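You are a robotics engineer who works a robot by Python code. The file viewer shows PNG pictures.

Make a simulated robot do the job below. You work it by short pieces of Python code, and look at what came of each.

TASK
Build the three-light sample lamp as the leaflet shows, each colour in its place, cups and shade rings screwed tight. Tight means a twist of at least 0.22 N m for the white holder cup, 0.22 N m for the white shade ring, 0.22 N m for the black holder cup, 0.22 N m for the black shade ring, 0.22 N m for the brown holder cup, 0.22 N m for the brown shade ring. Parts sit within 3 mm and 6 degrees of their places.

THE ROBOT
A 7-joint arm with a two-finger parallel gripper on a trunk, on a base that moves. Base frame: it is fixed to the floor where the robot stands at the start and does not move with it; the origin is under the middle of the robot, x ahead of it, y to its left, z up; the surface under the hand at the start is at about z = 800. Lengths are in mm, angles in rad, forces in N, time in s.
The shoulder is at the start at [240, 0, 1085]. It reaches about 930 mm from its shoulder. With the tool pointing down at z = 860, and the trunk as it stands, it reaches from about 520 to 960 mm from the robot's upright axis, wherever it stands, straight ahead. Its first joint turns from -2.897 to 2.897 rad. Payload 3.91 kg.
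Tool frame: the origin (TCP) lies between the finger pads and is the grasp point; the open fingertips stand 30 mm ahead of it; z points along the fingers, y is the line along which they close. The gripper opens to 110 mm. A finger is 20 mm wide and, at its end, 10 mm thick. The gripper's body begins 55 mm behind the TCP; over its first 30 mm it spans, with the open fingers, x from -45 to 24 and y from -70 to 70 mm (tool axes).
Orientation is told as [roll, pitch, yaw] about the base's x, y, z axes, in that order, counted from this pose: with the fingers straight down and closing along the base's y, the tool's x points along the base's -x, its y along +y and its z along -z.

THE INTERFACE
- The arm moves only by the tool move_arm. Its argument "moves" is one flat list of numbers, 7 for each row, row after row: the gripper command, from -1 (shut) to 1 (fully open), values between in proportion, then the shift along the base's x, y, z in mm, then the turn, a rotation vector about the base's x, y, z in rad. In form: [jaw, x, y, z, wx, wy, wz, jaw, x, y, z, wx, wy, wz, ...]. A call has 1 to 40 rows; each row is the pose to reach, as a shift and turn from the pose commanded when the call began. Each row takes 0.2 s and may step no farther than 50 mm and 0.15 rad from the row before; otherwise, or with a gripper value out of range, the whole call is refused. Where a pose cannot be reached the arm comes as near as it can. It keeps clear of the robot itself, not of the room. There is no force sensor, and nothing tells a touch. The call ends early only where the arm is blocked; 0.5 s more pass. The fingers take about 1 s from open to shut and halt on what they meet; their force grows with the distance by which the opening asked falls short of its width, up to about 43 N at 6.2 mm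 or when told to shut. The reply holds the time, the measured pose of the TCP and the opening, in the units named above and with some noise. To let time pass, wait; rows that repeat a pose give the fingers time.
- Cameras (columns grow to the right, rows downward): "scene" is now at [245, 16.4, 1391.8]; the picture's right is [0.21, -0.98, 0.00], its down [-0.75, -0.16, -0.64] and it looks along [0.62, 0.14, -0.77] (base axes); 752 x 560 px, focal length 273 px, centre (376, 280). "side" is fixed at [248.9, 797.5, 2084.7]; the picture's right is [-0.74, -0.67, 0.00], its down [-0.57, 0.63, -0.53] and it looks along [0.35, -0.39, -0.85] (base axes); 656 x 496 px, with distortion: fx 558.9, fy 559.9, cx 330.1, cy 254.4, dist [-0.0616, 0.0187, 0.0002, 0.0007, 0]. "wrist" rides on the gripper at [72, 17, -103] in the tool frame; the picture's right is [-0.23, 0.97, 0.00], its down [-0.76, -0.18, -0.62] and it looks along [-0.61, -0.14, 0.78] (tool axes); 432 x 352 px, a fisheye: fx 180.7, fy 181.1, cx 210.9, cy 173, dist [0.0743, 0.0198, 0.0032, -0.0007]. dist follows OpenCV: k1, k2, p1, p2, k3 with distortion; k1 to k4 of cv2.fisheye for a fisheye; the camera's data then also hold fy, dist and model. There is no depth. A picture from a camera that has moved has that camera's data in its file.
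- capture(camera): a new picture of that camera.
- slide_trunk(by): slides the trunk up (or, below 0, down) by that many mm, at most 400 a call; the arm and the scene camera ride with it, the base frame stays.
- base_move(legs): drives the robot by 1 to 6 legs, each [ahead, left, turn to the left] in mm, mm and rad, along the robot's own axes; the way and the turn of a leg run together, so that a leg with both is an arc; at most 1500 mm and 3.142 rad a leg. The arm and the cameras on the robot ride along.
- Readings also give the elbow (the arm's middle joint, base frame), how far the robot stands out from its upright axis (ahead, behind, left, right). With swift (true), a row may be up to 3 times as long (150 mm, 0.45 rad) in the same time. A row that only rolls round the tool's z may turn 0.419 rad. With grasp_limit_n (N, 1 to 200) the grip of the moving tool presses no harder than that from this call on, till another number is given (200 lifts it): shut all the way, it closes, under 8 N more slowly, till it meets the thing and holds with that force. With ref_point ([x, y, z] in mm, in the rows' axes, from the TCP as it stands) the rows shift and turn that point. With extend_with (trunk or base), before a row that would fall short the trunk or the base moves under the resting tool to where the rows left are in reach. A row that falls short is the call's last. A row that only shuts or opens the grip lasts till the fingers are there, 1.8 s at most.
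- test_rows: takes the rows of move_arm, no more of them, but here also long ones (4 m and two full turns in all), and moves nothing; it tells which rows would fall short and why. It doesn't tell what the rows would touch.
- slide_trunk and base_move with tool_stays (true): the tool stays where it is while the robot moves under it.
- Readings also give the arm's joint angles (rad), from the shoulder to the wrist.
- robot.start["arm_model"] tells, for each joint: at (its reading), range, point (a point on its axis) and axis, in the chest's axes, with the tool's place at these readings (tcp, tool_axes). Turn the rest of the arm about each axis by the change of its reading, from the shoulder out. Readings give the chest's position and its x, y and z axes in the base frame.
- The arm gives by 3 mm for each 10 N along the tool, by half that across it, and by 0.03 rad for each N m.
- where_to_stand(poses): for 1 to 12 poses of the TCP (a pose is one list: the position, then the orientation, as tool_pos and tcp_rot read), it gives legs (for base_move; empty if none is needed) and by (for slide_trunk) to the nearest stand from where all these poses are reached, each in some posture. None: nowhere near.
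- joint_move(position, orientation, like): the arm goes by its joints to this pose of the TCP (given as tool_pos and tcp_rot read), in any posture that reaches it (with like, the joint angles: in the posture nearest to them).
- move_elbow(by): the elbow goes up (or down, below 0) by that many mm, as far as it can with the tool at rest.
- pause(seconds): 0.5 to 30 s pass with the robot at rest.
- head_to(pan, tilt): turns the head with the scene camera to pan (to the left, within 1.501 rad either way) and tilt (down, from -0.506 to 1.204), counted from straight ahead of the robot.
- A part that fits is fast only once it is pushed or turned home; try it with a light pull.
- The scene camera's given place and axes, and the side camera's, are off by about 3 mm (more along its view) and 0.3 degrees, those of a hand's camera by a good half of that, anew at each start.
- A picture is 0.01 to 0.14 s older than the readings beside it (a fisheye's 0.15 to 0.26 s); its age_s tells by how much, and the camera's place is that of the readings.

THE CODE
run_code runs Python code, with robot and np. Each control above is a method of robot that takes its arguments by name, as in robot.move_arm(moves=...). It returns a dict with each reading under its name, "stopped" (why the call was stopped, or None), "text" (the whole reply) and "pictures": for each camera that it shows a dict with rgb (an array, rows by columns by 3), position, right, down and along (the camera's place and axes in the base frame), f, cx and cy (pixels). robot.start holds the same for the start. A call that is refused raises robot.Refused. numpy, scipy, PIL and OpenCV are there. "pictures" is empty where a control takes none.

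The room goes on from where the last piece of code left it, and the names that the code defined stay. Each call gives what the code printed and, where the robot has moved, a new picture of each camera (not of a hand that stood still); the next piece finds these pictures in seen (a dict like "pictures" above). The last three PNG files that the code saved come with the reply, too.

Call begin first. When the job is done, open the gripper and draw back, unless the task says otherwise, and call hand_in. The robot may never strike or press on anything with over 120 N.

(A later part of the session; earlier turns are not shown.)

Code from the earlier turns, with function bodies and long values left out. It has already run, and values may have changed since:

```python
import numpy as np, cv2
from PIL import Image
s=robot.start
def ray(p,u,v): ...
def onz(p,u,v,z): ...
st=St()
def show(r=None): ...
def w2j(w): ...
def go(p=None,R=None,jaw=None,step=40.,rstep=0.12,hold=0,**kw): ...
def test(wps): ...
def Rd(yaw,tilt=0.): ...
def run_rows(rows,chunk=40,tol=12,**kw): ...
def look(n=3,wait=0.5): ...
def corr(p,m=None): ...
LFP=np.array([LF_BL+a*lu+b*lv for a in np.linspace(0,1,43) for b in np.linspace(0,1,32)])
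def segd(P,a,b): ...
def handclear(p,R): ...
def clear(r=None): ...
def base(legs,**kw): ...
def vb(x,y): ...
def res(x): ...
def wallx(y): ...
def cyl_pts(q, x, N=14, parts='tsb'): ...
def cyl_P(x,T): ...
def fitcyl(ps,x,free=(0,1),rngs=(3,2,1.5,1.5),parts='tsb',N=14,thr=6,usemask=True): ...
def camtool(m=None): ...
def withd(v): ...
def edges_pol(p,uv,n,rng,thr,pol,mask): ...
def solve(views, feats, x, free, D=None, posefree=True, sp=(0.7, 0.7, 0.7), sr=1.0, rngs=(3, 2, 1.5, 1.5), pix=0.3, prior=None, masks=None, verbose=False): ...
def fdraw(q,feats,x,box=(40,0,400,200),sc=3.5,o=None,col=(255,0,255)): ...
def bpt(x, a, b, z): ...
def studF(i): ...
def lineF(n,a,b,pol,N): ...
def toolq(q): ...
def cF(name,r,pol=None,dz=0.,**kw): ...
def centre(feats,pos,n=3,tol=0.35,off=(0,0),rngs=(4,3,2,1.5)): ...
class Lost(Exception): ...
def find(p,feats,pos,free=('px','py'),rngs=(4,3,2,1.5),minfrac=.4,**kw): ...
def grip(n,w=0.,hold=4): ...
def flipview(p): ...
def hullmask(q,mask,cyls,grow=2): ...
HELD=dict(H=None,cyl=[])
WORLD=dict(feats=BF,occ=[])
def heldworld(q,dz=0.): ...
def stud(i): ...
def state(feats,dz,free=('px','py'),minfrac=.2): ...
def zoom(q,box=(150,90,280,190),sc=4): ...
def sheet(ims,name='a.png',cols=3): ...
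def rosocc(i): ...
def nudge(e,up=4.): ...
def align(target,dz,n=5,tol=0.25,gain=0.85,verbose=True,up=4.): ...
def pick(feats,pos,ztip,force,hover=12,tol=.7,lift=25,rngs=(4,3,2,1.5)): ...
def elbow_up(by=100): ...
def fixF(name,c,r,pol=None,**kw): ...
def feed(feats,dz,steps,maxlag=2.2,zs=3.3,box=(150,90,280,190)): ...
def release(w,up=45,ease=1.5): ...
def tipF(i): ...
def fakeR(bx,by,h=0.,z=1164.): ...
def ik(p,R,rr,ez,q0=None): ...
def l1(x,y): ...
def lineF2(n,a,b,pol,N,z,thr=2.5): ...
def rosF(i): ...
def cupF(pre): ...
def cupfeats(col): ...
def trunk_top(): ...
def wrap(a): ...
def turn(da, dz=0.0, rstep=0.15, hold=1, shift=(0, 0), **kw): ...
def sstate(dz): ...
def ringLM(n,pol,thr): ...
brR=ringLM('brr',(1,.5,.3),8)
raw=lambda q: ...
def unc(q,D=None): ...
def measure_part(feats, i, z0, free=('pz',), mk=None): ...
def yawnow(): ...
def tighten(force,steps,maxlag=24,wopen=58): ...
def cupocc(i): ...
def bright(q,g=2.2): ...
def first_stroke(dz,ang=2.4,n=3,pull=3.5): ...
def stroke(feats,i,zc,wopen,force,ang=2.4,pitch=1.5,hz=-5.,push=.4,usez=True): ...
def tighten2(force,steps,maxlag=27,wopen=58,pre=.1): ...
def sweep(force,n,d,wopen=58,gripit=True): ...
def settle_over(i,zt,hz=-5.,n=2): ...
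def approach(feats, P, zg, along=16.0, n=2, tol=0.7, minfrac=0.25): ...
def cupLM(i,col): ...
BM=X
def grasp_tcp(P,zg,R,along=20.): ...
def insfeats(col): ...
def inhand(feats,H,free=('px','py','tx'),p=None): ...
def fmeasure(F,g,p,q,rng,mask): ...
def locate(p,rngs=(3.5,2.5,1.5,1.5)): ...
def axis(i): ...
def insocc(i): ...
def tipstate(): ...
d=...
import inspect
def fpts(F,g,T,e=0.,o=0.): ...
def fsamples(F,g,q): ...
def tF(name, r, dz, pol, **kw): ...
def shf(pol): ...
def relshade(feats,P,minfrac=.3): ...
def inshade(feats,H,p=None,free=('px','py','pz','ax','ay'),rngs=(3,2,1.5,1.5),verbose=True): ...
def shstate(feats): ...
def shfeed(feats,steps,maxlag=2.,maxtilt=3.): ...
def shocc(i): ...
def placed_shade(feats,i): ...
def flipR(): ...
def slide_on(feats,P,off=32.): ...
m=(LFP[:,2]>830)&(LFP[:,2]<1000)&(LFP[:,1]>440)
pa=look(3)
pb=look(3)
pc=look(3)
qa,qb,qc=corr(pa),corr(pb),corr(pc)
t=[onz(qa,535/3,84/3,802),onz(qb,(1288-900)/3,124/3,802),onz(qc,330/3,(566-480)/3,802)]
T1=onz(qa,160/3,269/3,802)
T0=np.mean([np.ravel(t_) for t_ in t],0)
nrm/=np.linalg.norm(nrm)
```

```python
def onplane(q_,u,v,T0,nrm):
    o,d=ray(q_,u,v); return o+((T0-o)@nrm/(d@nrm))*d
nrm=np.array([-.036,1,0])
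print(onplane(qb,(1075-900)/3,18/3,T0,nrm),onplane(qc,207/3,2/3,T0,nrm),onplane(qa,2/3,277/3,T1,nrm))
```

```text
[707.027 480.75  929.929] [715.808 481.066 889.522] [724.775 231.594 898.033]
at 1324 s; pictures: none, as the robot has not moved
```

```python
tt=np.linspace(0,1,25)[:,None]
LFP=np.vstack([LFP,np.array([746,482,802])+tt*np.array([-63,-1,220]),np.array([755,232,802])+tt*np.array([-63,-1,220])])
SB=shf((.3,.5,-1))
go([858,560,995],Rd(0),step=25); go([855,507,985],step=25,hold=1); elbow_up(100)
go([855,507,920],step=20,hold=1); elbow_up(60); show(); print(clear())
P,x,q=find(look(),SB,[861.5,506.7,811.5],rngs=(6,4,3,2,1.5)); print(P,solve.info)
x2,_,_=solve([q],SB,dict(x,sc=0.),['px','py','sc'],posefree=False); print(x2)
go([848,507,870],step=15,hold=1); elbow_up(60); show(); print(clear())
print(handclear(np.array([P[0]-27,P[1],852]),Rd(0)),handclear(np.array([P[0]-27,P[1],833]),Rd(0)))
```

```text
elbow [671.5, 236.6, 1345.5] None
elbow [685.6, 254.9, 1328.8] None
t 1330.0 pos [856.7, 505.9, 920.2] rot [0.003, -0.002, 0.003] w 109.5 q [0.209, 2.101, -2.248, 1.695, -0.998, 0.927, -2.065] elb [685.6, 254.9, 1328.8] stop None
{'upper': 176, 'fore': 85, 'hand': (43, 28), 'elbwall': 201}
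[861.567 507.444 811.5  ] {'rim': (60, 0.11), 'hole': (40, 0.18)}
{'px': np.float64(861.6152311582277), 'py': np.float64(507.43480191214854), 'pz': 811.5, 'dr': 0.0, 'sc': np.float64(0.17735470435503817)}
elbow [697.8, 281.8, 1314.1] None
t 1332.6 pos [847.6, 506.9, 870.7] rot [0.001, -0.003, 0.003] w 109.5 q [0.124, 2.07, -2.391, 1.698, -0.991, 0.796, -2.053] elb [697.8, 281.8, 1314.1] stop None
{'upper': 165, 'fore': 58, 'hand': (45, 37), 'elbwall': 191}
(30, 50) (26, 50)
at 1333 s; pictures: scene, wrist, side
```

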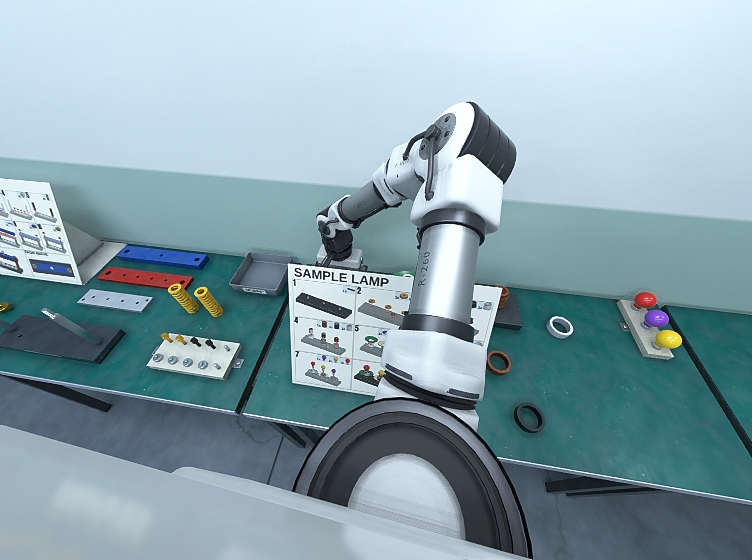

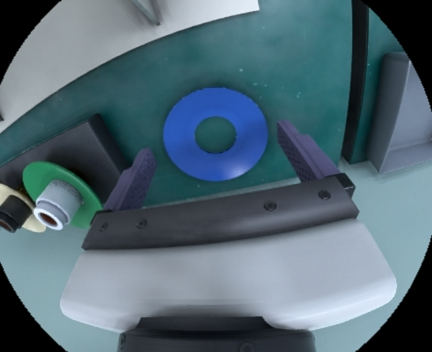

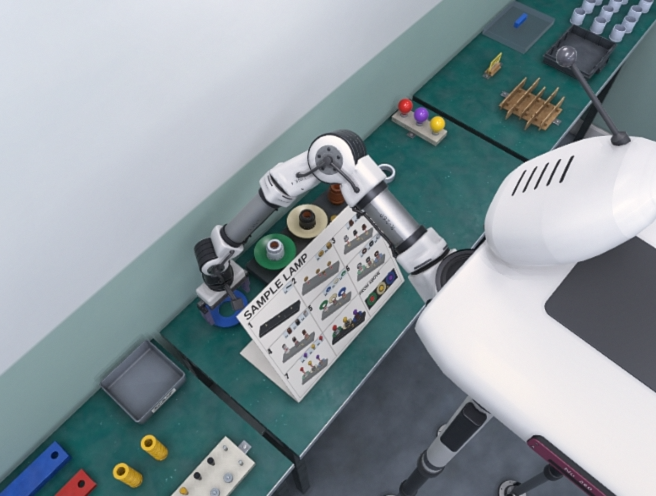

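```python
def chk(m=14):
    c=clear(); print(c)
    if min(c['fore'],c['upper'],*c['hand'])<m: raise Lost('tight')
go([P[0]-25,P[1]-.3,852],step=10,hold=1); chk(); elbow_up(40); chk()
P,h,x,q=relshade(SB,P)
tz=(toolq(q)[0][2]+st.last['tool_pos'][2])/2
go(st.p+[h[0]-26,h[1]-.25,843-tz],step=6,hold=1); chk()
P,h,x,q=relshade(SB,P)
tz=(toolq(q)[0][2]+st.last['tool_pos'][2])/2
assert abs(h[1])<1.6 and h[0]>23
go(st.p+[0,(h[1]-.25)*.7,833.4-tz],step=5,hold=1); chk()
P,h,x,q=relshade(SB,P)
```

```text
{'upper': 149, 'fore': 42, 'hand': (32, 47), 'elbwall': 185}
elbow [691.2, 304.9, 1321.2] None
{'upper': 170, 'fore': 44, 'hand': (32, 47), 'elbwall': 192}
P [860.538 505.337 811.5  ] h [ 23.878  -0.074 -39.712] tip z 821.2 read 821.8 rpy [ 0.9 -2.3  0.9] {'rim': (45, 0.12), 'hole': (40, 0.33)}
{'upper': 162, 'fore': 40, 'hand': (28, 49), 'elbwall': 188}
P [860.63 507.01 811.5 ] h [ 25.946   0.237 -32.566] tip z 814.0 read 813.9 rpy [ 1.9 -2.   0.2] {'rim': (39, 0.14), 'hole': (40, 0.25)}
{'upper': 147, 'fore': 35, 'hand': (27, 48), 'elbwall': 182}
P [860.415 508.02  811.5  ] h [ 25.972   0.169 -22.038] tip z 803.5 read 803.1 rpy [ 1.9 -1.7  1.2] {'rim': (33, 0.14), 'hole': (40, 0.27)}
at 1338 s; pictures: scene, wrist, side
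```

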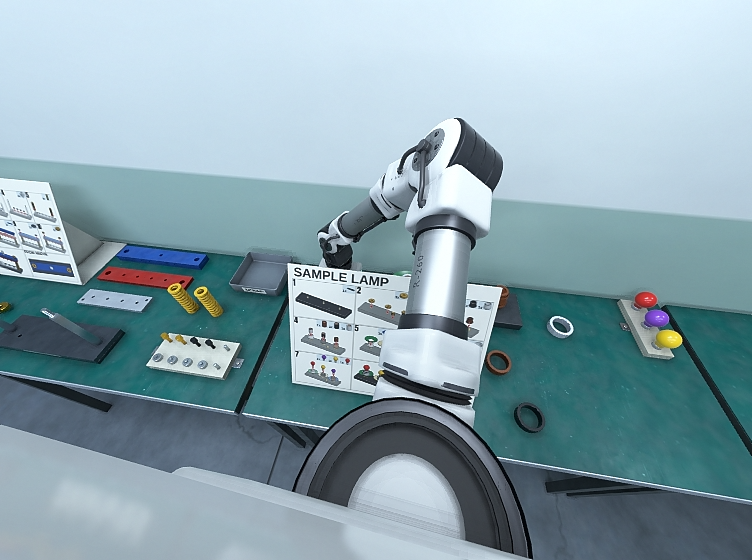

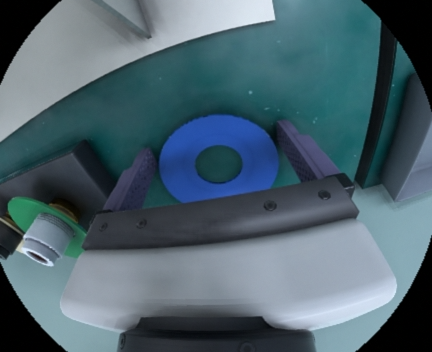

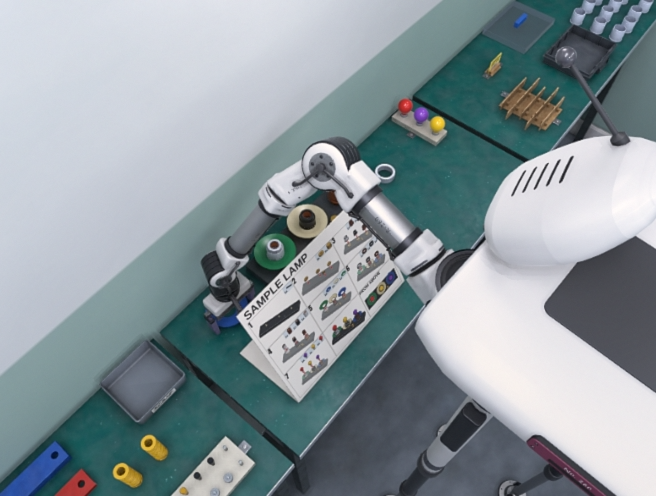

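```python
for fr,stp in((.45,6),(.6,5),(1,4)):
    go(st.p+[h[0]*fr,(h[1]-.25)*.8,0],step=stp,hold=1); chk()
    P,h,x,q=relshade(SB,P)
assert abs(h[0])<2 and abs(h[1])<2
grip(12,hold=4); show()
go(st.p+[0,0,25],step=8,hold=1); chk()
x,qq=inshade(SB,[0,.2,-21.8])
Image.fromarray(fdraw(qq,SB,x,box=(100,50,330,220),sc=4)).save('a.png')
```

```text
{'upper': 136, 'fore': 40, 'hand': (35, 37), 'elbwall': 178}
P [861.43  506.306 811.5  ] h [ 15.239   0.436 -22.457] tip z 803.9 read 802.8 rpy [ 0.4 -3.   0.3] {'rim': (34, 0.19), 'hole': (40, 0.21)}
{'upper': 124, 'fore': 42, 'hand': (44, 29), 'elbwall': 176}
P [862.098 506.325 811.5  ] h [  6.988   0.981 -23.42 ] tip z 804.9 read 804.4 rpy [-0.2 -1.5  0.9] {'rim': (36, 0.33), 'hole': (40, 0.2)}
{'upper': 113, 'fore': 44, 'hand': (50, 21), 'elbwall': 173}
P [862.389 506.148 811.5  ] h [ -0.32   -0.182 -21.813] tip z 803.3 read 803.1 rpy [ 2.6 -0.7  0.2] {'rim': (39, 0.24), 'hole': (40, 0.14)}
t 1343.1 pos [862.6, 508.1, 833.2] rot [0.003, -0.002, 0.003] w 105.9 q [0.183, 1.892, -2.281, 1.611, -1.19, 0.885, -1.995] elb [715.8, 257.9, 1255.9] stop None
{'upper': 106, 'fore': 50, 'hand': (56, 22), 'elbwall': 176}
{'px': -0.34, 'py': 0.17, 'pz': -21.64, 'ax': -0.3, 'ay': -0.51, 'sc': 0.0} {'rim': (39, 0.11), 'hole': (40, 0.48)} [0.067 0.079 0.225 0.225 0.338]
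at 1345 s; pictures: scene, wrist, side, a.png
```

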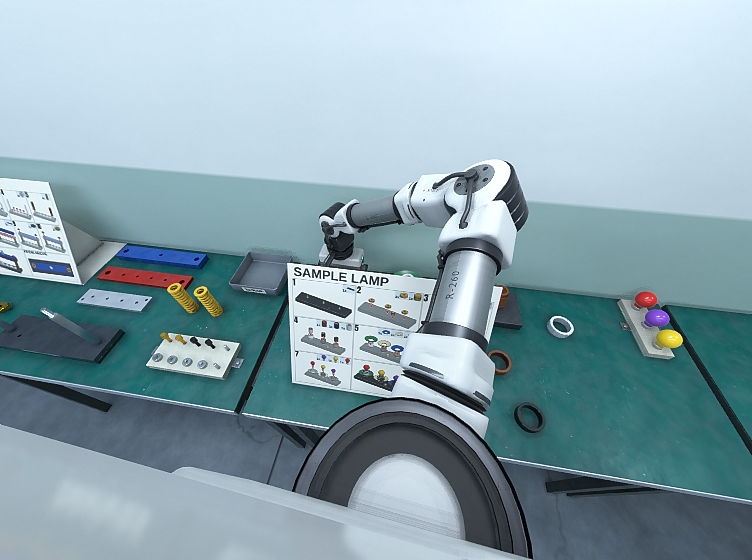

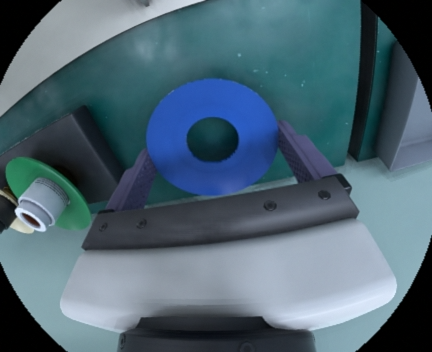

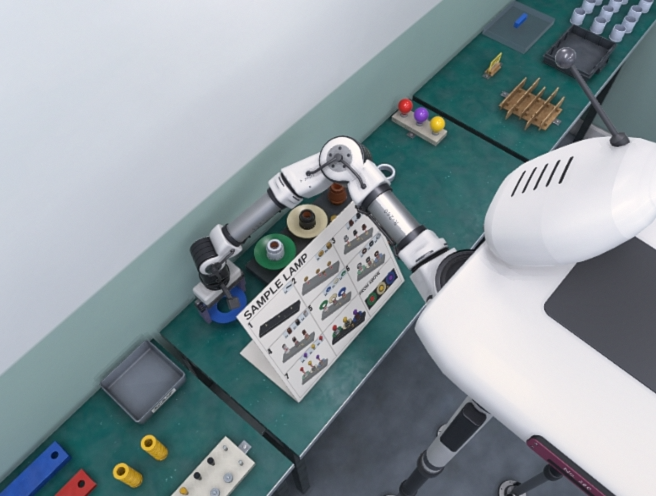

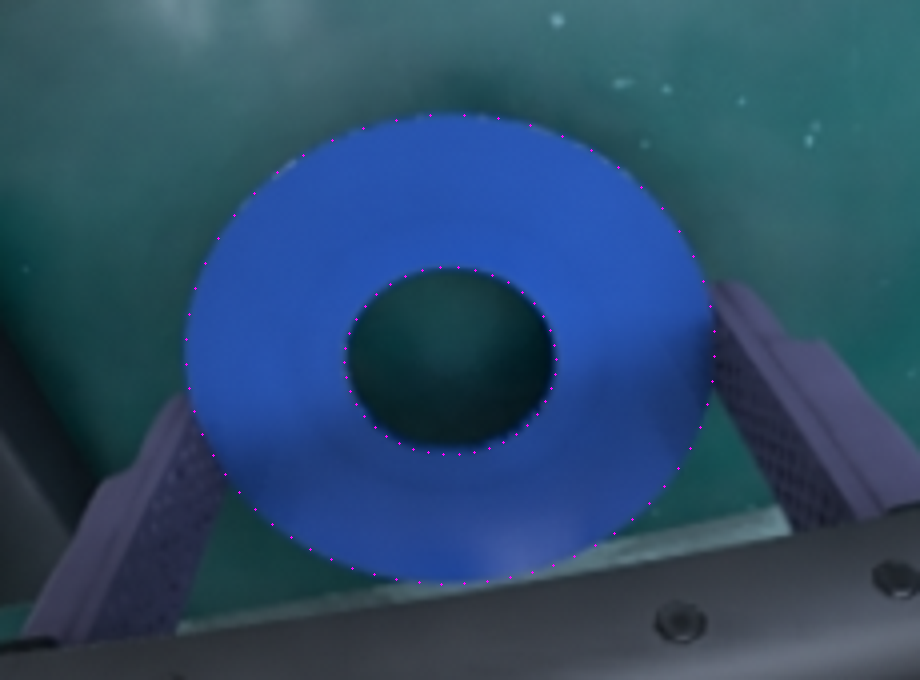

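```python
H=np.array([x['px'],x['py'],x['pz']]); HELD.update(H=H,cyl=[(0,-11.5,54.5,24)],ax=0.,ay=0.)
WORLD['feats']=[F for F in WORLD['feats'] if F['name'] not in('blue','bluei')]
go([857,506,920],step=15); go([856,506,995],step=20); chk()
go([862,280,995],Rd(0),step=25,hold=1); chk()
base([[2,-238,0]],tool_stays=True); show(); chk()
go([866,180,985],Rd(0),step=25); a=axis(3)
go([a[0],a[1],975],step=25,hold=1); trunk_top(); elbow_up(60); chk()
go([a[0],a[1],891+33+7],Rd(0),step=15,hold=1); chk()
q,W,e=align(axis(3),-11,n=3,tol=.6)
x,qq=inshade(SB,H)
o=fdraw(q,WORLD['feats'],BM,box=(0,0,432,220),sc=3); Image.fromarray(o).save('a.png')
```

```text
{'upper': 141, 'fore': 118, 'hand': (43, 29), 'elbwall': 198}
{'upper': 186, 'fore': 99, 'hand': (40, 31), 'elbwall': 300}
base [126.3, 71.4, -0.013] None
t 1355.3 pos [863.2, 281.2, 994.5] rot [0.002, -0.002, 0.005] w 105.9 q [0.377, 1.85, -1.751, 1.637, -1.302, 1.379, -1.955] elb [697.4, -32.8, 1257.8] stop None
{'upper': 188, 'fore': 107, 'hand': (41, 31), 'elbwall': 201}
elbow [615.0, -146.3, 1311.6] None
{'upper': 279, 'fore': 135, 'hand': (50, 35), 'elbwall': 287}
{'upper': 270, 'fore': 114, 'hand': (52, 33), 'elbwall': 277}
 held [868.173  75.061 898.873] err [ 1.729 -0.209] rpy [ 2.3 -1.5 -6.1] sd [0.207 0.242 0.204] {'foot': (9, 0.39), 'knob': (24, 0.24), 'front': (45, 0.19), 'right': (6, 1.22), 'whr': (30, 0.15), 'whri': (30, 0.15)}
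 held [870.262  75.663 898.671] err [-0.36  -0.811] rpy [ 0.9  0.  -6.2] sd [0.207 0.238 0.211] 
 held [869.565  74.382 898.783] err [0.338 0.47 ] rpy [ 1.8 -1.1 -5.5] sd [0.208 0.237 0.198] 
{'px': -0.35, 'py': 0.24, 'pz': -21.89, 'ax': -0.36, 'ay': 0.05, 'sc': 0.0} {'rim': (39, 0.12), 'hole': (40, 0.42)} [0.07  0.083 0.24  0.241 0.355]
at 1364 s; pictures: scene, wrist, side, a.png
```

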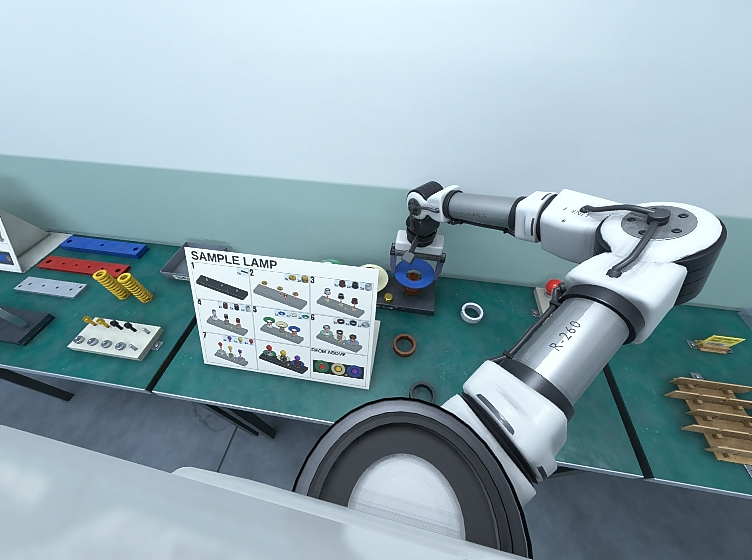

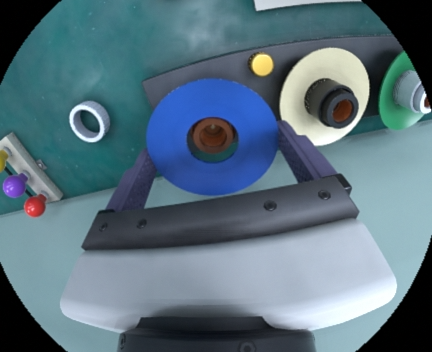

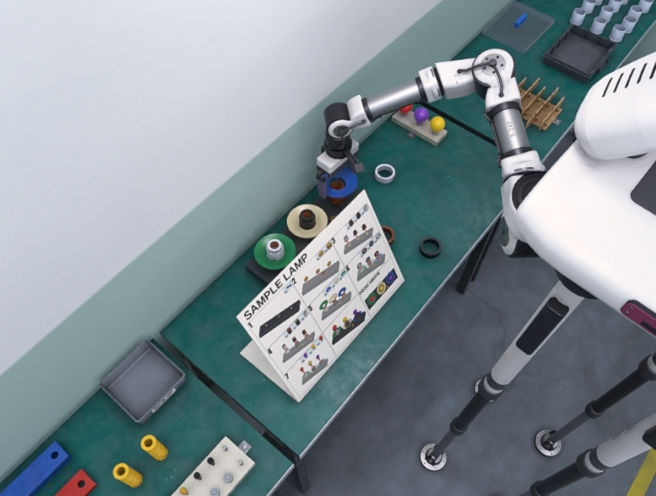

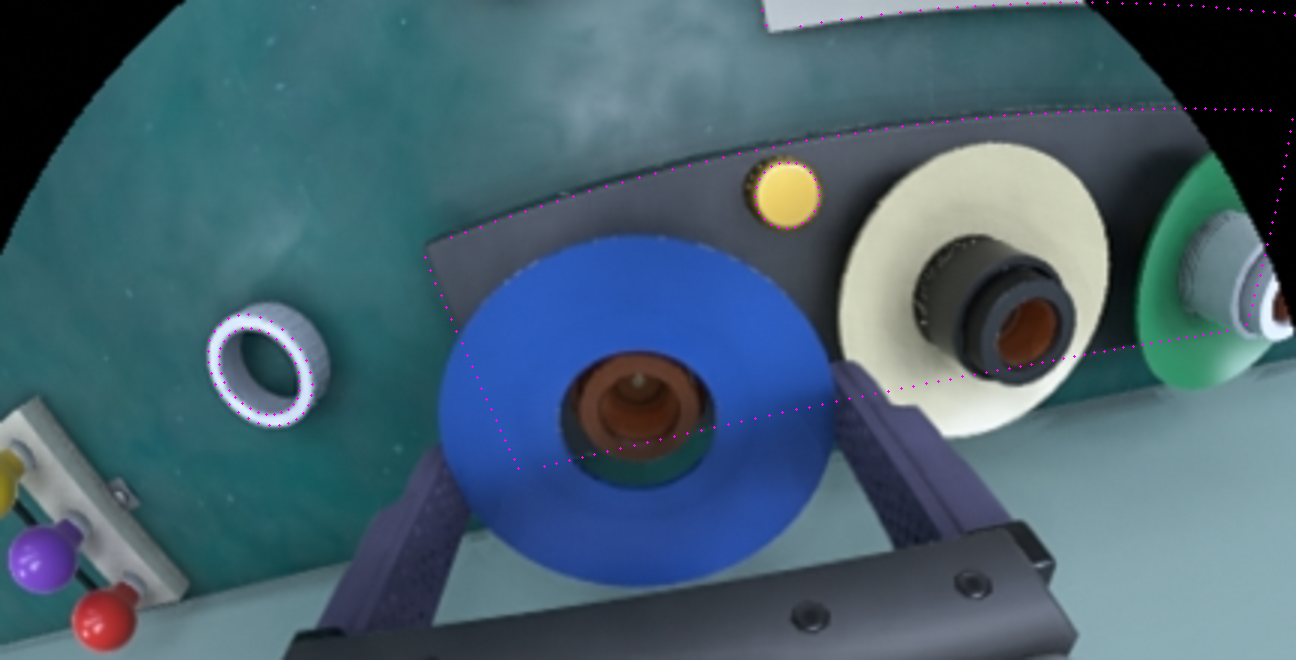

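```python
go(st.p+[0,0,883-W[2]],step=6,hold=1)
q,W,e=align(axis(3),-11,n=4,tol=.35,up=3)
SBr=[SB[0],dict(SB[1],arc=(-1.1,1.1),N=18)]
q,W,x=shfeed(SBr,[3,2,2,3,4])
```

```text
held [868.527  74.658 882.97 ] err [1.375 0.194] rpy [ 2.3 -1.  -6.1] sd [0.193 0.226 0.193] {'knob': (24, 0.24), 'front': (43, 0.22), 'right': (6, 1.22), 'whr': (30, 0.19), 'whri': (30, 0.17)}
 held [870.02   75.183 881.908] err [-0.118 -0.331] rpy [-0.4 -2.9 -6.6] sd [0.191 0.224 0.196] 
 held [870.244  74.003 882.055] err [-0.342  0.849] rpy [ 1.5 -3.1 -6.4] sd [0.191 0.226 0.19 ] 
 held [870.082  75.444 882.904] err [-0.179 -0.592] rpy [ 1.  -2.9 -6.3] sd [0.192 0.228 0.202] 
 held [869.194  75.424 881.743] err [ 0.708 -0.572] rpy [-0.7 -2.  -6.2] sd [0.191 0.227 0.197] 
hole [869.19  75.4  881.33] lag [-2.2  1.2 -0.7] dH [-0.   0.1  0.2] tilt -0.3 0.0 w 105.9 {'rim': 39, 'hole': 18}
hole [869.16  75.3  878.12] lag [-2.3  1.  -1. ] dH [-0.   0.1  0.3] tilt -0.3 0.1 w 105.9 {'rim': 39, 'hole': 18}
hole [869.21  75.24 876.12] lag [-2.2  0.9 -1. ] dH [-0.   0.1  0.3] tilt -0.2 0.1 w 105.9 {'rim': 39, 'hole': 18}
hole [869.27  75.24 873.79] lag [-2.1  1.  -1.3] dH [-0.   0.1  0.3] tilt -0.2 0.0 w 105.9 {'rim': 39, 'hole': 18}
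hole [869.29  75.27 871.58] lag [-2.1  0.9 -0.5] dH [-0.1  0.1  0.3] tilt -0.2 -0.0 w 105.9 {'rim': 39, 'hole': 18}
hole [869.44  75.59 867.87] lag [-1.9  1.3 -0.2] dH [-0.1  0.   0.3] tilt -0.1 0.0 w 105.9 {'rim': 39, 'hole': 18}
at 1377 s; pictures: scene, wrist, side, a.png
```

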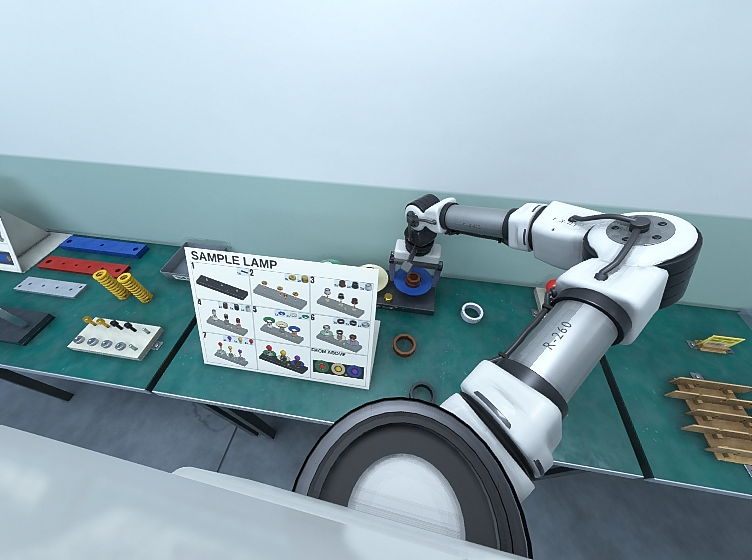

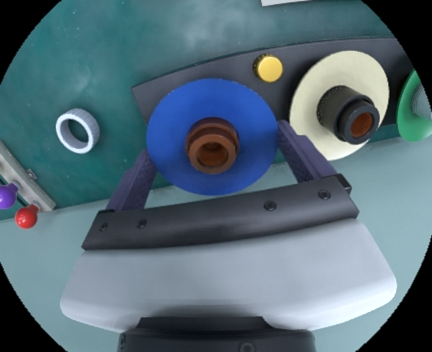

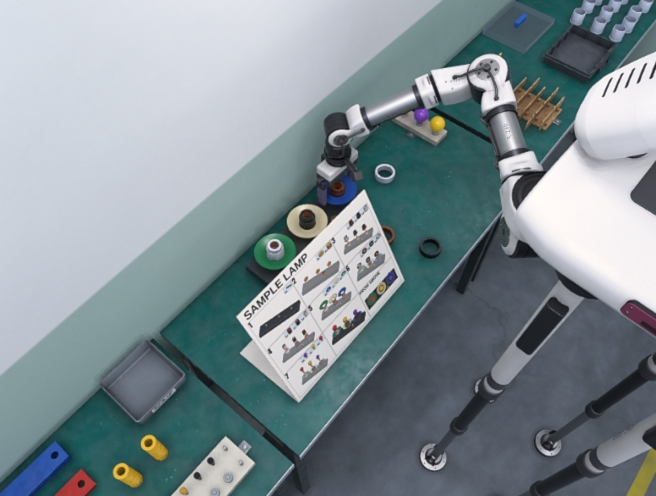

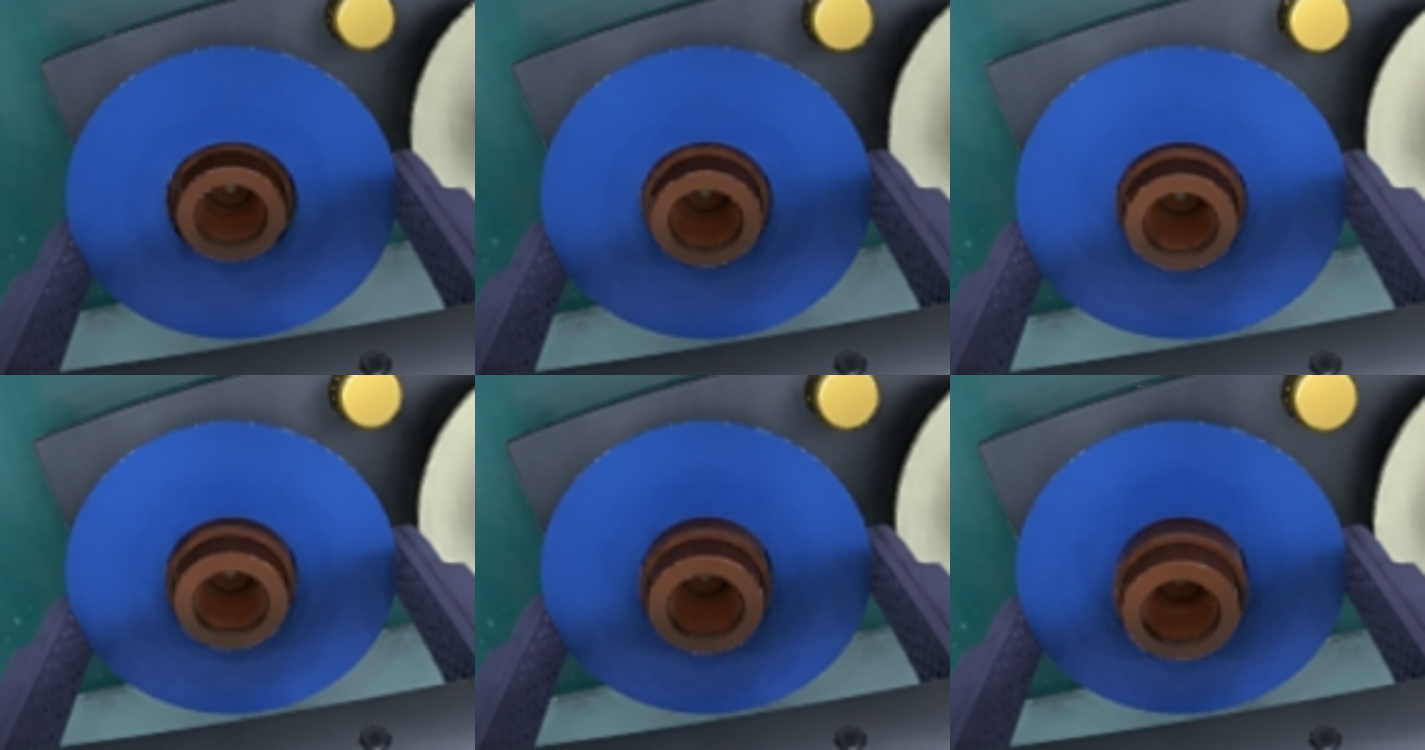

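```python
go(st.p+[.3,-.4,0],hold=0)
q,W,x=shfeed(SBr,[6,5,4,2.5,1.5,1.5,1.5,1.5],maxlag=1.5); print(clear())
if abs(W[2]-849.3)<1.2:
    go(st.p+[0,0,2],step=3,hold=1)
    run_rows([(st.p,st.R,1.)]*4); HELD['H']=None; print(st.last['width'])
    go(st.p+[0,0,12],step=3,hold=1); go(st.p+[0,0,50],step=12,hold=1)
    WORLD['occ'].append(shocc(3))
    x,q=placed_shade(SB,3)
    Image.fromarray(fdraw(q,SB[:1],x,box=(60,20,400,200),sc=3.5)).save('b.png')
```

```text
hole [870.28  74.81 867.76] lag [-1.4  0.9 -0.3] dH [-0.1  0.   0.2] tilt -0.2 -0.1 w 105.9 {'rim': 39, 'hole': 18}
hole [870.36  74.72 862.29] lag [-1.3  0.8  0.2] dH [-0.1  0.   0.3] tilt -0.1 -0.0 w 105.9 {'rim': 39, 'hole': 18}
hole [869.52  74.7  856.63] lag [-2.2  0.8 -0.4] dH [-0.1  0.   0.2] tilt -0.1 -0.1 w 105.9 {'rim': 39, 'hole': 18}
hole [869.49  74.63 852.15] lag [-2.2  0.8 -0.9] dH [-0.1  0.   0.3] tilt -0.1 -0.0 w 105.9 {'rim': 39, 'hole': 18}
hole [869.61  74.45 849.46] lag [-2.1  0.5 -1.1] dH [-0.   0.1  0.5] tilt -0.1 0.0 w 105.9 {'rim': 39, 'hole': 18}
hole [869.59  74.51 849.39] lag [-2.1  0.6  0.3] dH [-0.   0.1  0.4] tilt -0.1 0.0 w 105.9 {'rim': 39, 'hole': 18}
hole [869.88  74.63 849.46] lag [-1.8  0.7  1.9] dH [-0.   0.1  0.4] tilt -0.2 -0.1 w 105.9 {'rim': 39, 'hole': 18}
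  resistance
{'upper': 259, 'fore': 102, 'hand': (66, 30), 'elbwall': 267}
109.5
{'px': 870.45, 'py': 75.12, 'pz': 862.16, 'ax': -0.23, 'ay': 0.07} {'rim': (60, 0.07)} [0.084 0.106 0.282 0.367 0.369]
at 1390 s; pictures: scene, wrist, side, a.png, b.png
```

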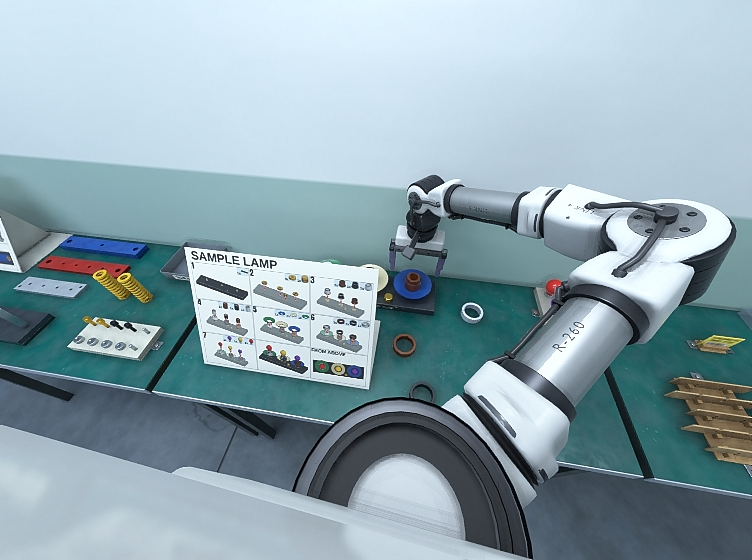

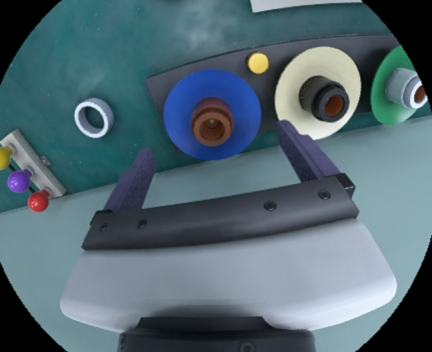

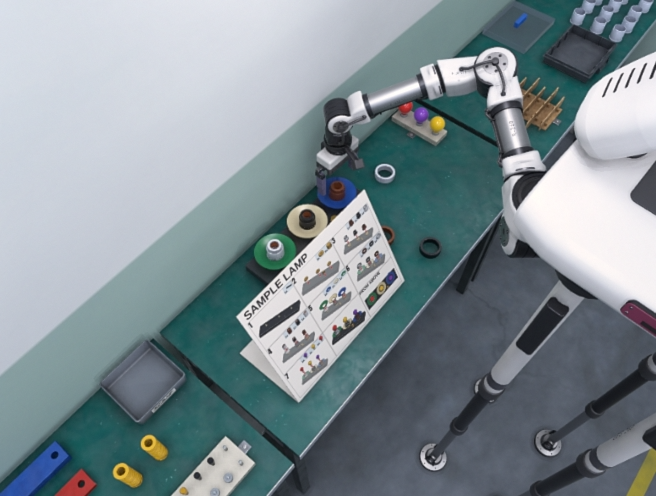

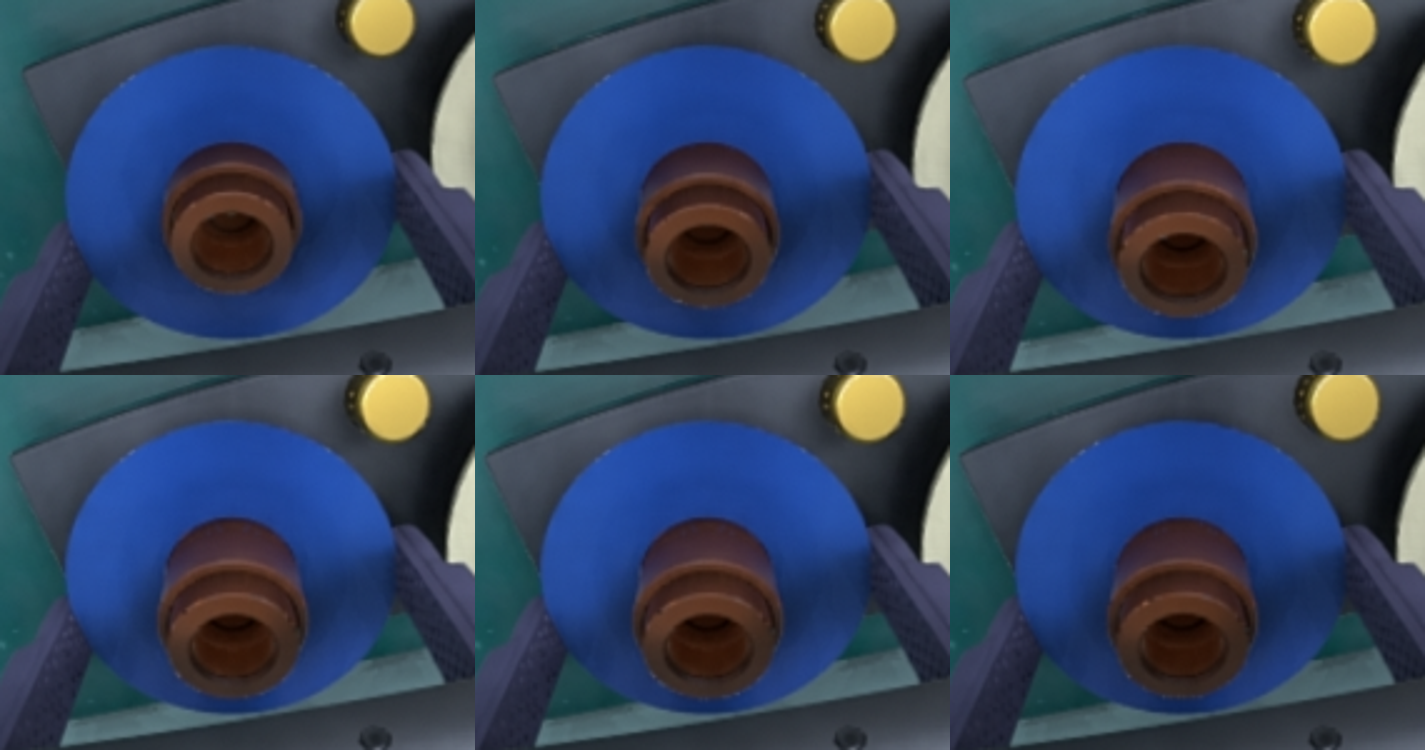

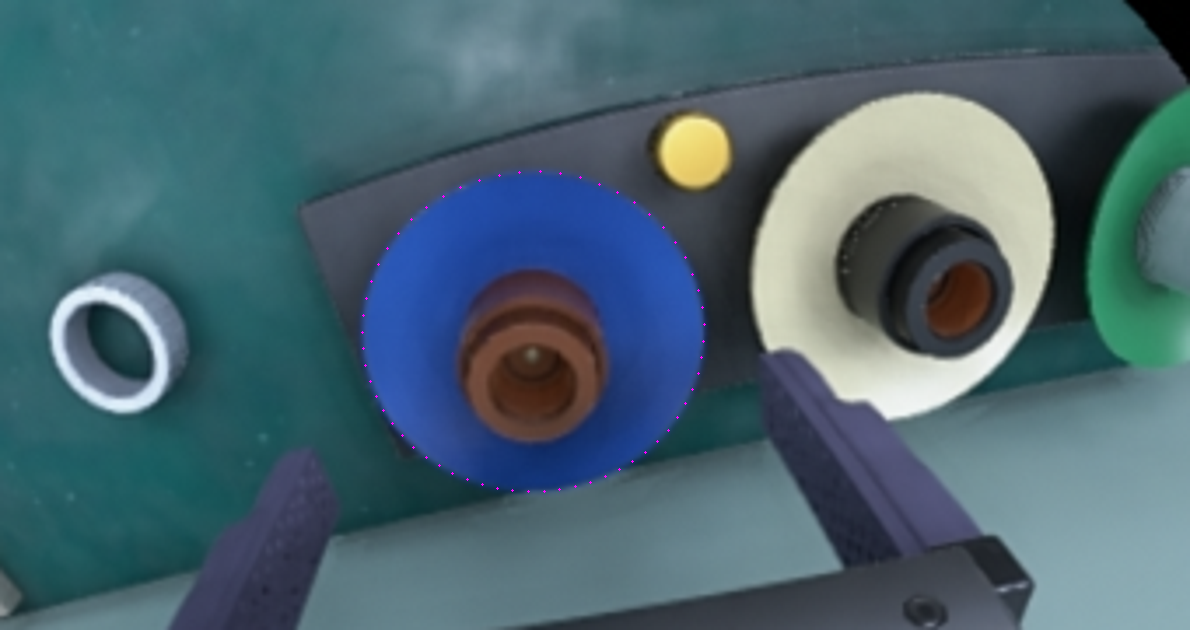

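```python
SHW={1:fixF('sgreen',[862.96,325.2,861.7],53.75,(.5,-1,.5),N=40,thr=6),2:fixF('scream',[866.19,199.85,861.9],53.75,(-1,-.6,-.2),N=40,thr=8),3:fixF('sblue',[870.45,75.12,862.1],53.75,(.3,.5,-1),N=40,thr=6)}
for Y in(-.6,-.3,0,.3,.6):
    print(Y,[handclear(np.array([699,72,z]),Rd(Y)) for z in(838,860,900,950)],[handclear(np.array([585,15,z]),Rd(Y)) for z in(838,900)])
for bx,by in[(126,71),(60,0),(40,-60)]:
  for p_ in([699,72,838],[585,15,838]):
    q_,P_,er=ik(np.array(p_),Rd(0),fakeR(bx,by),1250); print(bx,by,p_,round(er),np.round(q_,2),round(segd(LFP,P_[1],P_[3])-65),round(segd(LFP,P_[3],P_[5])-58))
print(brR)
```

```text
-0.6 [(0, 190), (0, 190), (7, 190), (1, 190)] [(57, 307), (66, 307)]
-0.3 [(11, 203), (10, 203), (0, 203), (0, 203)] [(58, 319), (60, 319)]
0 [(4, 203), (3, 203), (3, 203), (3, 203)] [(57, 319), (60, 319)]
0.3 [(8, 203), (5, 203), (0, 203), (0, 203)] [(48, 319), (65, 319)]
0.6 [(6, 193), (0, 193), (0, 193), (0, 193)] [(56, 309), (80, 309)]
126 71 [699, 72, 838] 0 [ 0.98  1.86 -2.12  2.32 -1.73  0.97 -1.84] 286 19
126 71 [585, 15, 838] 12 [ 1.31  1.87 -2.21  2.57 -1.91  0.98 -1.89] 301 106
60 0 [699, 72, 838] 0 [ 0.7   1.86 -2.12  2.09 -1.57  0.96 -1.84] 332 19
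60 0 [585, 15, 838] 0 [ 0.98  1.86 -2.14  2.45 -1.84  0.98 -1.68] 370 113
40 -60 [699, 72, 838] 0 [ 0.52  1.86 -2.13  1.98 -1.49  0.95 -1.79] 346 19
40 -60 [585, 15, 838] 0 [ 0.76  1.86 -2.13  2.37 -1.77  0.98 -1.56] 396 113
[{'kind': 'circle', 'name': 'brr', 'N': 30, 'pol': [-1, -0.5, -0.3], 'thr': 8, 'maxr': 2, 'f': <function ringLM.<locals>.<lambda> at 0x7fc4e6023060>}, {'kind': 'circle', 'name': 'brri', 'N': 30, 'pol': (1, 0.5, 0.3), 'thr': 8, 'maxr': 2, 'f': <function ringLM.<locals>.<lambda> at 0x7fc4e6022e80>}]
at 1390 s; pictures: none, as the robot has not moved
```

```python
bx,by,bh=st.last['robot x, y, heading']
for Y in(0.,.4,.7,.9,1.1):
  for T in(.2,.3,.4):
    R_=Rd(Y,T); p_=grasp_tcp([699,72],811,R_,22)
    q_,P_,er=ik(p_,R_,fakeR(bx,by,bh),1250)
    print(Y,T,[handclear(p_-s*R_[:,2],R_)[0] for s in(0,40,100)],round(er),np.round(q_,2),round(segd(LFP,P_[3],P_[5])-58))
```

```text
0.0 0.2 [1, 1, 3] 0 [ 0.98  1.87 -2.18  2.44 -2.1   0.94 -1.56] 29
0.0 0.3 [1, 1, 3] 0 [ 0.98  1.87 -2.23  2.49 -2.3   0.96 -1.41] 38
0.0 0.4 [1, 1, 3] 0 [ 0.96  1.88 -2.29  2.53 -2.5   0.99 -1.26] 48
0.4 0.2 [8, 4, 4] 0 [ 1.04  1.87 -2.18  2.43 -2.07  0.85 -2.03] 44
0.4 0.3 [9, 9, 19] 0 [ 1.07  1.87 -2.22  2.47 -2.26  0.8  -1.91] 58
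0.4 0.4 [12, 12, 22] 0 [ 1.09  1.88 -2.28  2.51 -2.49  0.77 -1.77] 71
0.7 0.2 [9, 9, 22] 0 [ 1.07  1.87 -2.17  2.4  -1.99  0.79 -2.42] 52
0.7 0.3 [15, 15, 32] 0 [ 1.12  1.87 -2.21  2.44 -2.14  0.7  -2.35] 69
0.7 0.4 [19, 20, 37] 0 [ 1.16  1.87 -2.26  2.47 -2.33  0.62 -2.24] 86
0.9 0.2 [13, 13, 35] 0 [ 1.08  1.87 -2.17  2.38 -1.91  0.77 -2.7 ] 57
0.9 0.3 [19, 21, 43] 0 [ 1.14  1.87 -2.2   2.41 -2.02  0.66 -2.67] 76
0.9 0.4 [25, 31, 50] 0 [ 1.19  1.87 -2.24  2.42 -2.14  0.54 -2.62] 93
1.1 0.2 [19, 21, 46] 0 [ 1.08  1.87 -2.17  2.36 -1.83  0.75 -2.97] 60
1.1 0.3 [25, 33, 57] 0 [ 1.14  1.87 -2.19  2.37 -1.87  0.63 -3.  ] 80
1.1 0.4 [30, 45, 65] 0 [ 1.17  1.9  -2.25  2.38 -1.92  0.47 -3.  ] 99
at 1390 s; pictures: none, as the robot has not moved
```

```python
RG=Rd(.9,.35)
g=grasp_tcp([699,72],811,RG,22); pre=g-90*RG[:,2]; print(g,pre)
go([865,20,960],step=25); go([760,-40,950],Rd(.3,.15),jaw=w2j(76),step=30); chk()
wp=[(np.array([690,-10,935.]),RG,st.jaw),(pre,RG,st.jaw),(g,RG,st.jaw)]; print(test(wp))
go(wp[0][0],RG,step=25,hold=1); show(); chk()
go(pre,RG,step=20,hold=1); show(); chk()
def ringfeats(col):
    po={'b':(-1,-.3,-.1),'w':(-1,-1,-1),'k':None}[col]; pi={'b':(1,.5,.3),'w':(1,1,1),'k':None}[col]
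    return [tF('ro',29.1,0,po,N=36,thr=6,maxr=3),tF('ri',22.5,0,pi,N=36,thr=6,maxr=3)]
RB=ringfeats('b')
P,x,q=find(look(),RB,[699,72,817.3],rngs=(3,3,2,1.5)); print(P,solve.info)
Image.fromarray(fdraw(q,RB,x,box=(130,50,300,190),sc=6)).save('a.png')
```

```text
[694.311  66.091 831.666] [675.127  41.917 916.21 ]
{'upper': 305, 'fore': 154, 'hand': (116, 159), 'elbwall': 443}
would fall short: row 1, 2 (row 1: joint 7 at its end (1 is at the shoulder); short by 26.0 mm and 0.209 rad; another posture of the arm reaches the last pose; with extend_with the robot looks for a place from which the rows are in reach)
clock: 1394.7
tool_pos: [712.6, -19.3, 939.2]
tcp_rot: [0.012, -0.287, 0.692]
width: 76.7
joint angles: [1.531, 1.808, -1.754, 2.388, -1.564, 0.988, -3.012]
elbow: [405.4, -284.2, 1241.3]
out of reach, approached as far as the arm can: row 5 (row 5: joint 7 at its end (1 is at the shoulder); short by 13.0 mm and 0.105 rad)
joints allow a turn about the tool's z of: [5.934, 0.0]
trunk travel left (down, up): [-680.0, 2.0]
robot x, y, heading: [126.3, 71.6, -0.013]
stands out: [635.0, 340.0, 340.0, 425.0]
chest position: [264.3, 68.8, 1162.1]
chest axes: [[0.9998, -0.0191, 0.0], [0.0191, 0.9998, 0.0], [0.0, 0.0, 1.0]]
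head pan, tilt: [0.216, 0.876]
Traceback (most recent call last):
  File "code142", line 5, in <module>
    go(wp[0][0],RG,step=25,hold=1); show(); chk()
    ~~^^^^^^^^^^^^^^^^^^^^^^^^^^^^
  File "code4", line 29, in go
    return run_rows(rows,**kw)
  File "code8", line 11, in run_rows
    print(r['text']); sync(r); raise Short(str(r['stopped'])+' ep %.1f er %.3f'%(ep,er))
                               ^^^^^^^^^^^^^^^^^^^^^^^^^^^^^^^^^^^^^^^^^^^^^^^^^^^^^^^^^
Short: None ep 24.8 er 0.214
at 1395 s; pictures: scene, wrist, side
```

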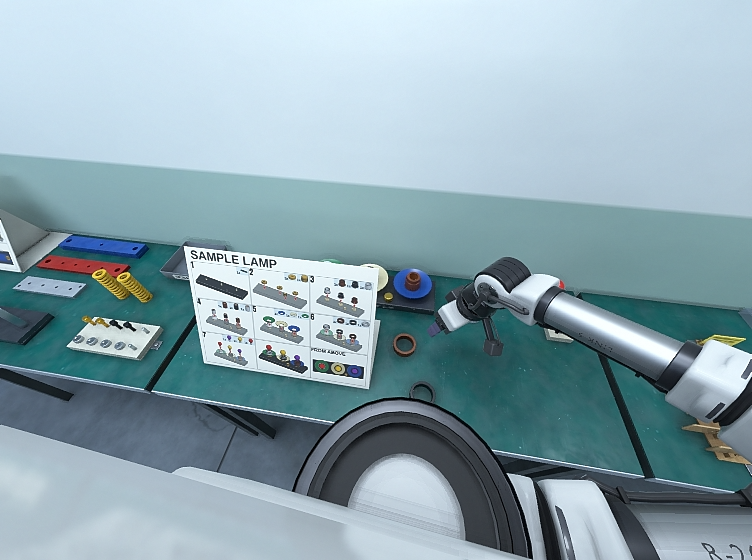

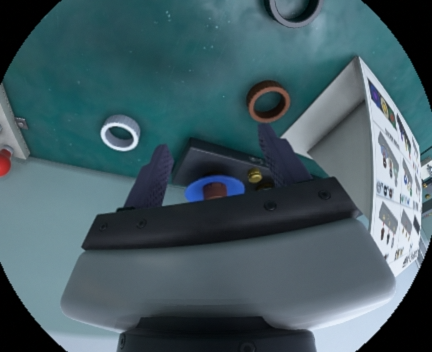

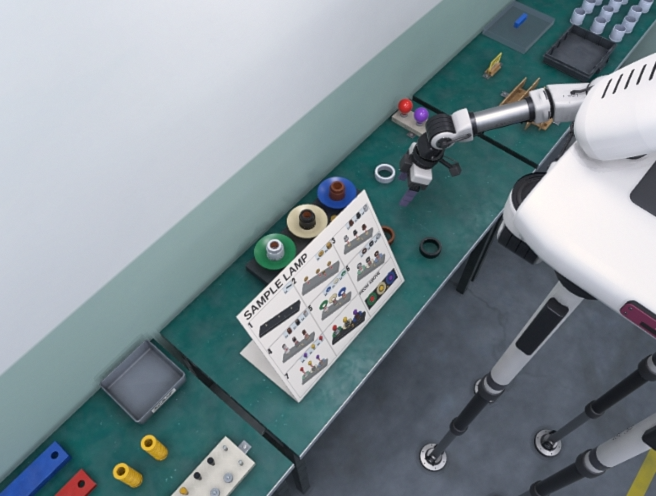

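```python
for bx,by in[(126,71),(40,-60),(40,-200),(0,-200),(40,-300),(100,-300)]:
    o=[]
    for p_ in(np.array([690,-10,935.]),pre,g):
        q_,P_,er=ik(p_,RG,fakeR(bx,by),1240); o.append((round(er),round(q_[6],2),round(segd(LFP,P_[3],P_[5])-58)))
    q_,P_,er=ik(np.array([585,15,838]),Rd(0),fakeR(bx,by),1240)
    print(bx,by,o,round(er),np.round(q_,2))
```

```text
126 71 [(22, np.float64(-3.0), 163), (0, np.float64(-3.0), 132), (0, np.float64(-2.69), 85)] 12 [ 1.33  1.84 -2.19  2.57 -1.91  1.02 -1.9 ]
40 -60 [(0, np.float64(-2.86), 177), (0, np.float64(-2.64), 133), (0, np.float64(-2.44), 85)] 0 [ 0.78  1.83 -2.11  2.37 -1.78  1.01 -1.56]
40 -200 [(0, np.float64(-2.48), 177), (0, np.float64(-2.32), 133), (0, np.float64(-2.18), 85)] 0 [ 0.33  1.83 -2.09  2.19 -1.65  1.   -1.33]
0 -200 [(0, np.float64(-2.6), 177), (0, np.float64(-2.45), 133), (0, np.float64(-2.34), 85)] 0 [ 0.34  1.83 -2.09  2.09 -1.59  0.99 -1.46]
40 -300 [(0, np.float64(-2.33), 177), (0, np.float64(-2.22), 133), (0, np.float64(-2.14), 85)] 0 [ 0.04  1.83 -2.1   1.98 -1.52  0.99 -1.29]
100 -300 [(0, np.float64(-2.15), 177), (0, np.float64(-2.03), 133), (0, np.float64(-1.92), 85)] 0 [-0.    1.83 -2.09  2.11 -1.6   0.99 -1.09]
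at 1395 s; pictures: none, as the robot has not moved
```

```python
go([712,-25,945],Rd(.4,.28),step=20)
base([[-85,-215,0]],tool_stays=True); show(); chk()
def safe(wps):
    t=test(wps); print(t)
    if 'every row' not in t: raise Lost('reach')
wp=[(np.array([690,-10,935.]),RG,st.jaw),(pre,RG,st.jaw),(g,RG,st.jaw)]; safe(wp)
go(wp[0][0],RG,step=25,hold=1); chk()
go(pre,RG,step=20,hold=1); show(); chk()
def ringfeats(col):
    po={'b':(-1,-.3,-.1),'w':(-1,-1,-1),'k':None}[col]; pi={'b':(1,.5,.3),'w':(1,1,1),'k':None}[col]
    return [tF('ro',29.1,0,po,N=36,thr=6,maxr=3),tF('ri',22.5,0,pi,N=36,thr=6,maxr=3)]
RB=ringfeats('b')
P,x,q=find(look(),RB,[699,72,817.3],rngs=(3,3,2,1.5)); print(P,solve.info)
Image.fromarray(fdraw(q,RB,x,box=(130,50,300,190),sc=6)).save('a.png')
```

```text
base [37.8, -142.3, -0.018] None
t 1401.0 pos [715.5, -27.0, 945.2] rot [0.001, -0.279, 0.405] w 76.7 q [0.785, 1.78, -1.756, 2.171, -1.742, 1.145, -2.126] elb [545.8, -378.1, 1235.0] stop None
{'upper': 457, 'fore': 161, 'hand': (99, 205), 'elbwall': 365}
every row is in reach
{'upper': 459, 'fore': 176, 'hand': (96, 214), 'elbwall': 377}
t 1403.4 pos [673.3, 41.9, 916.8] rot [-0.004, -0.347, 0.897] w 76.7 q [0.689, 1.71, -1.815, 2.229, -1.843, 1.019, -2.435] elb [574.0, -356.1, 1210.2] stop None
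{'upper': 445, 'fore': 132, 'hand': (44, 227), 'elbwall': 340}
[702.086  75.168 817.3  ] {'ro': (36, 0.24), 'ri': (36, 0.2)}
at 1404 s; pictures: scene, wrist, side, a.png
```

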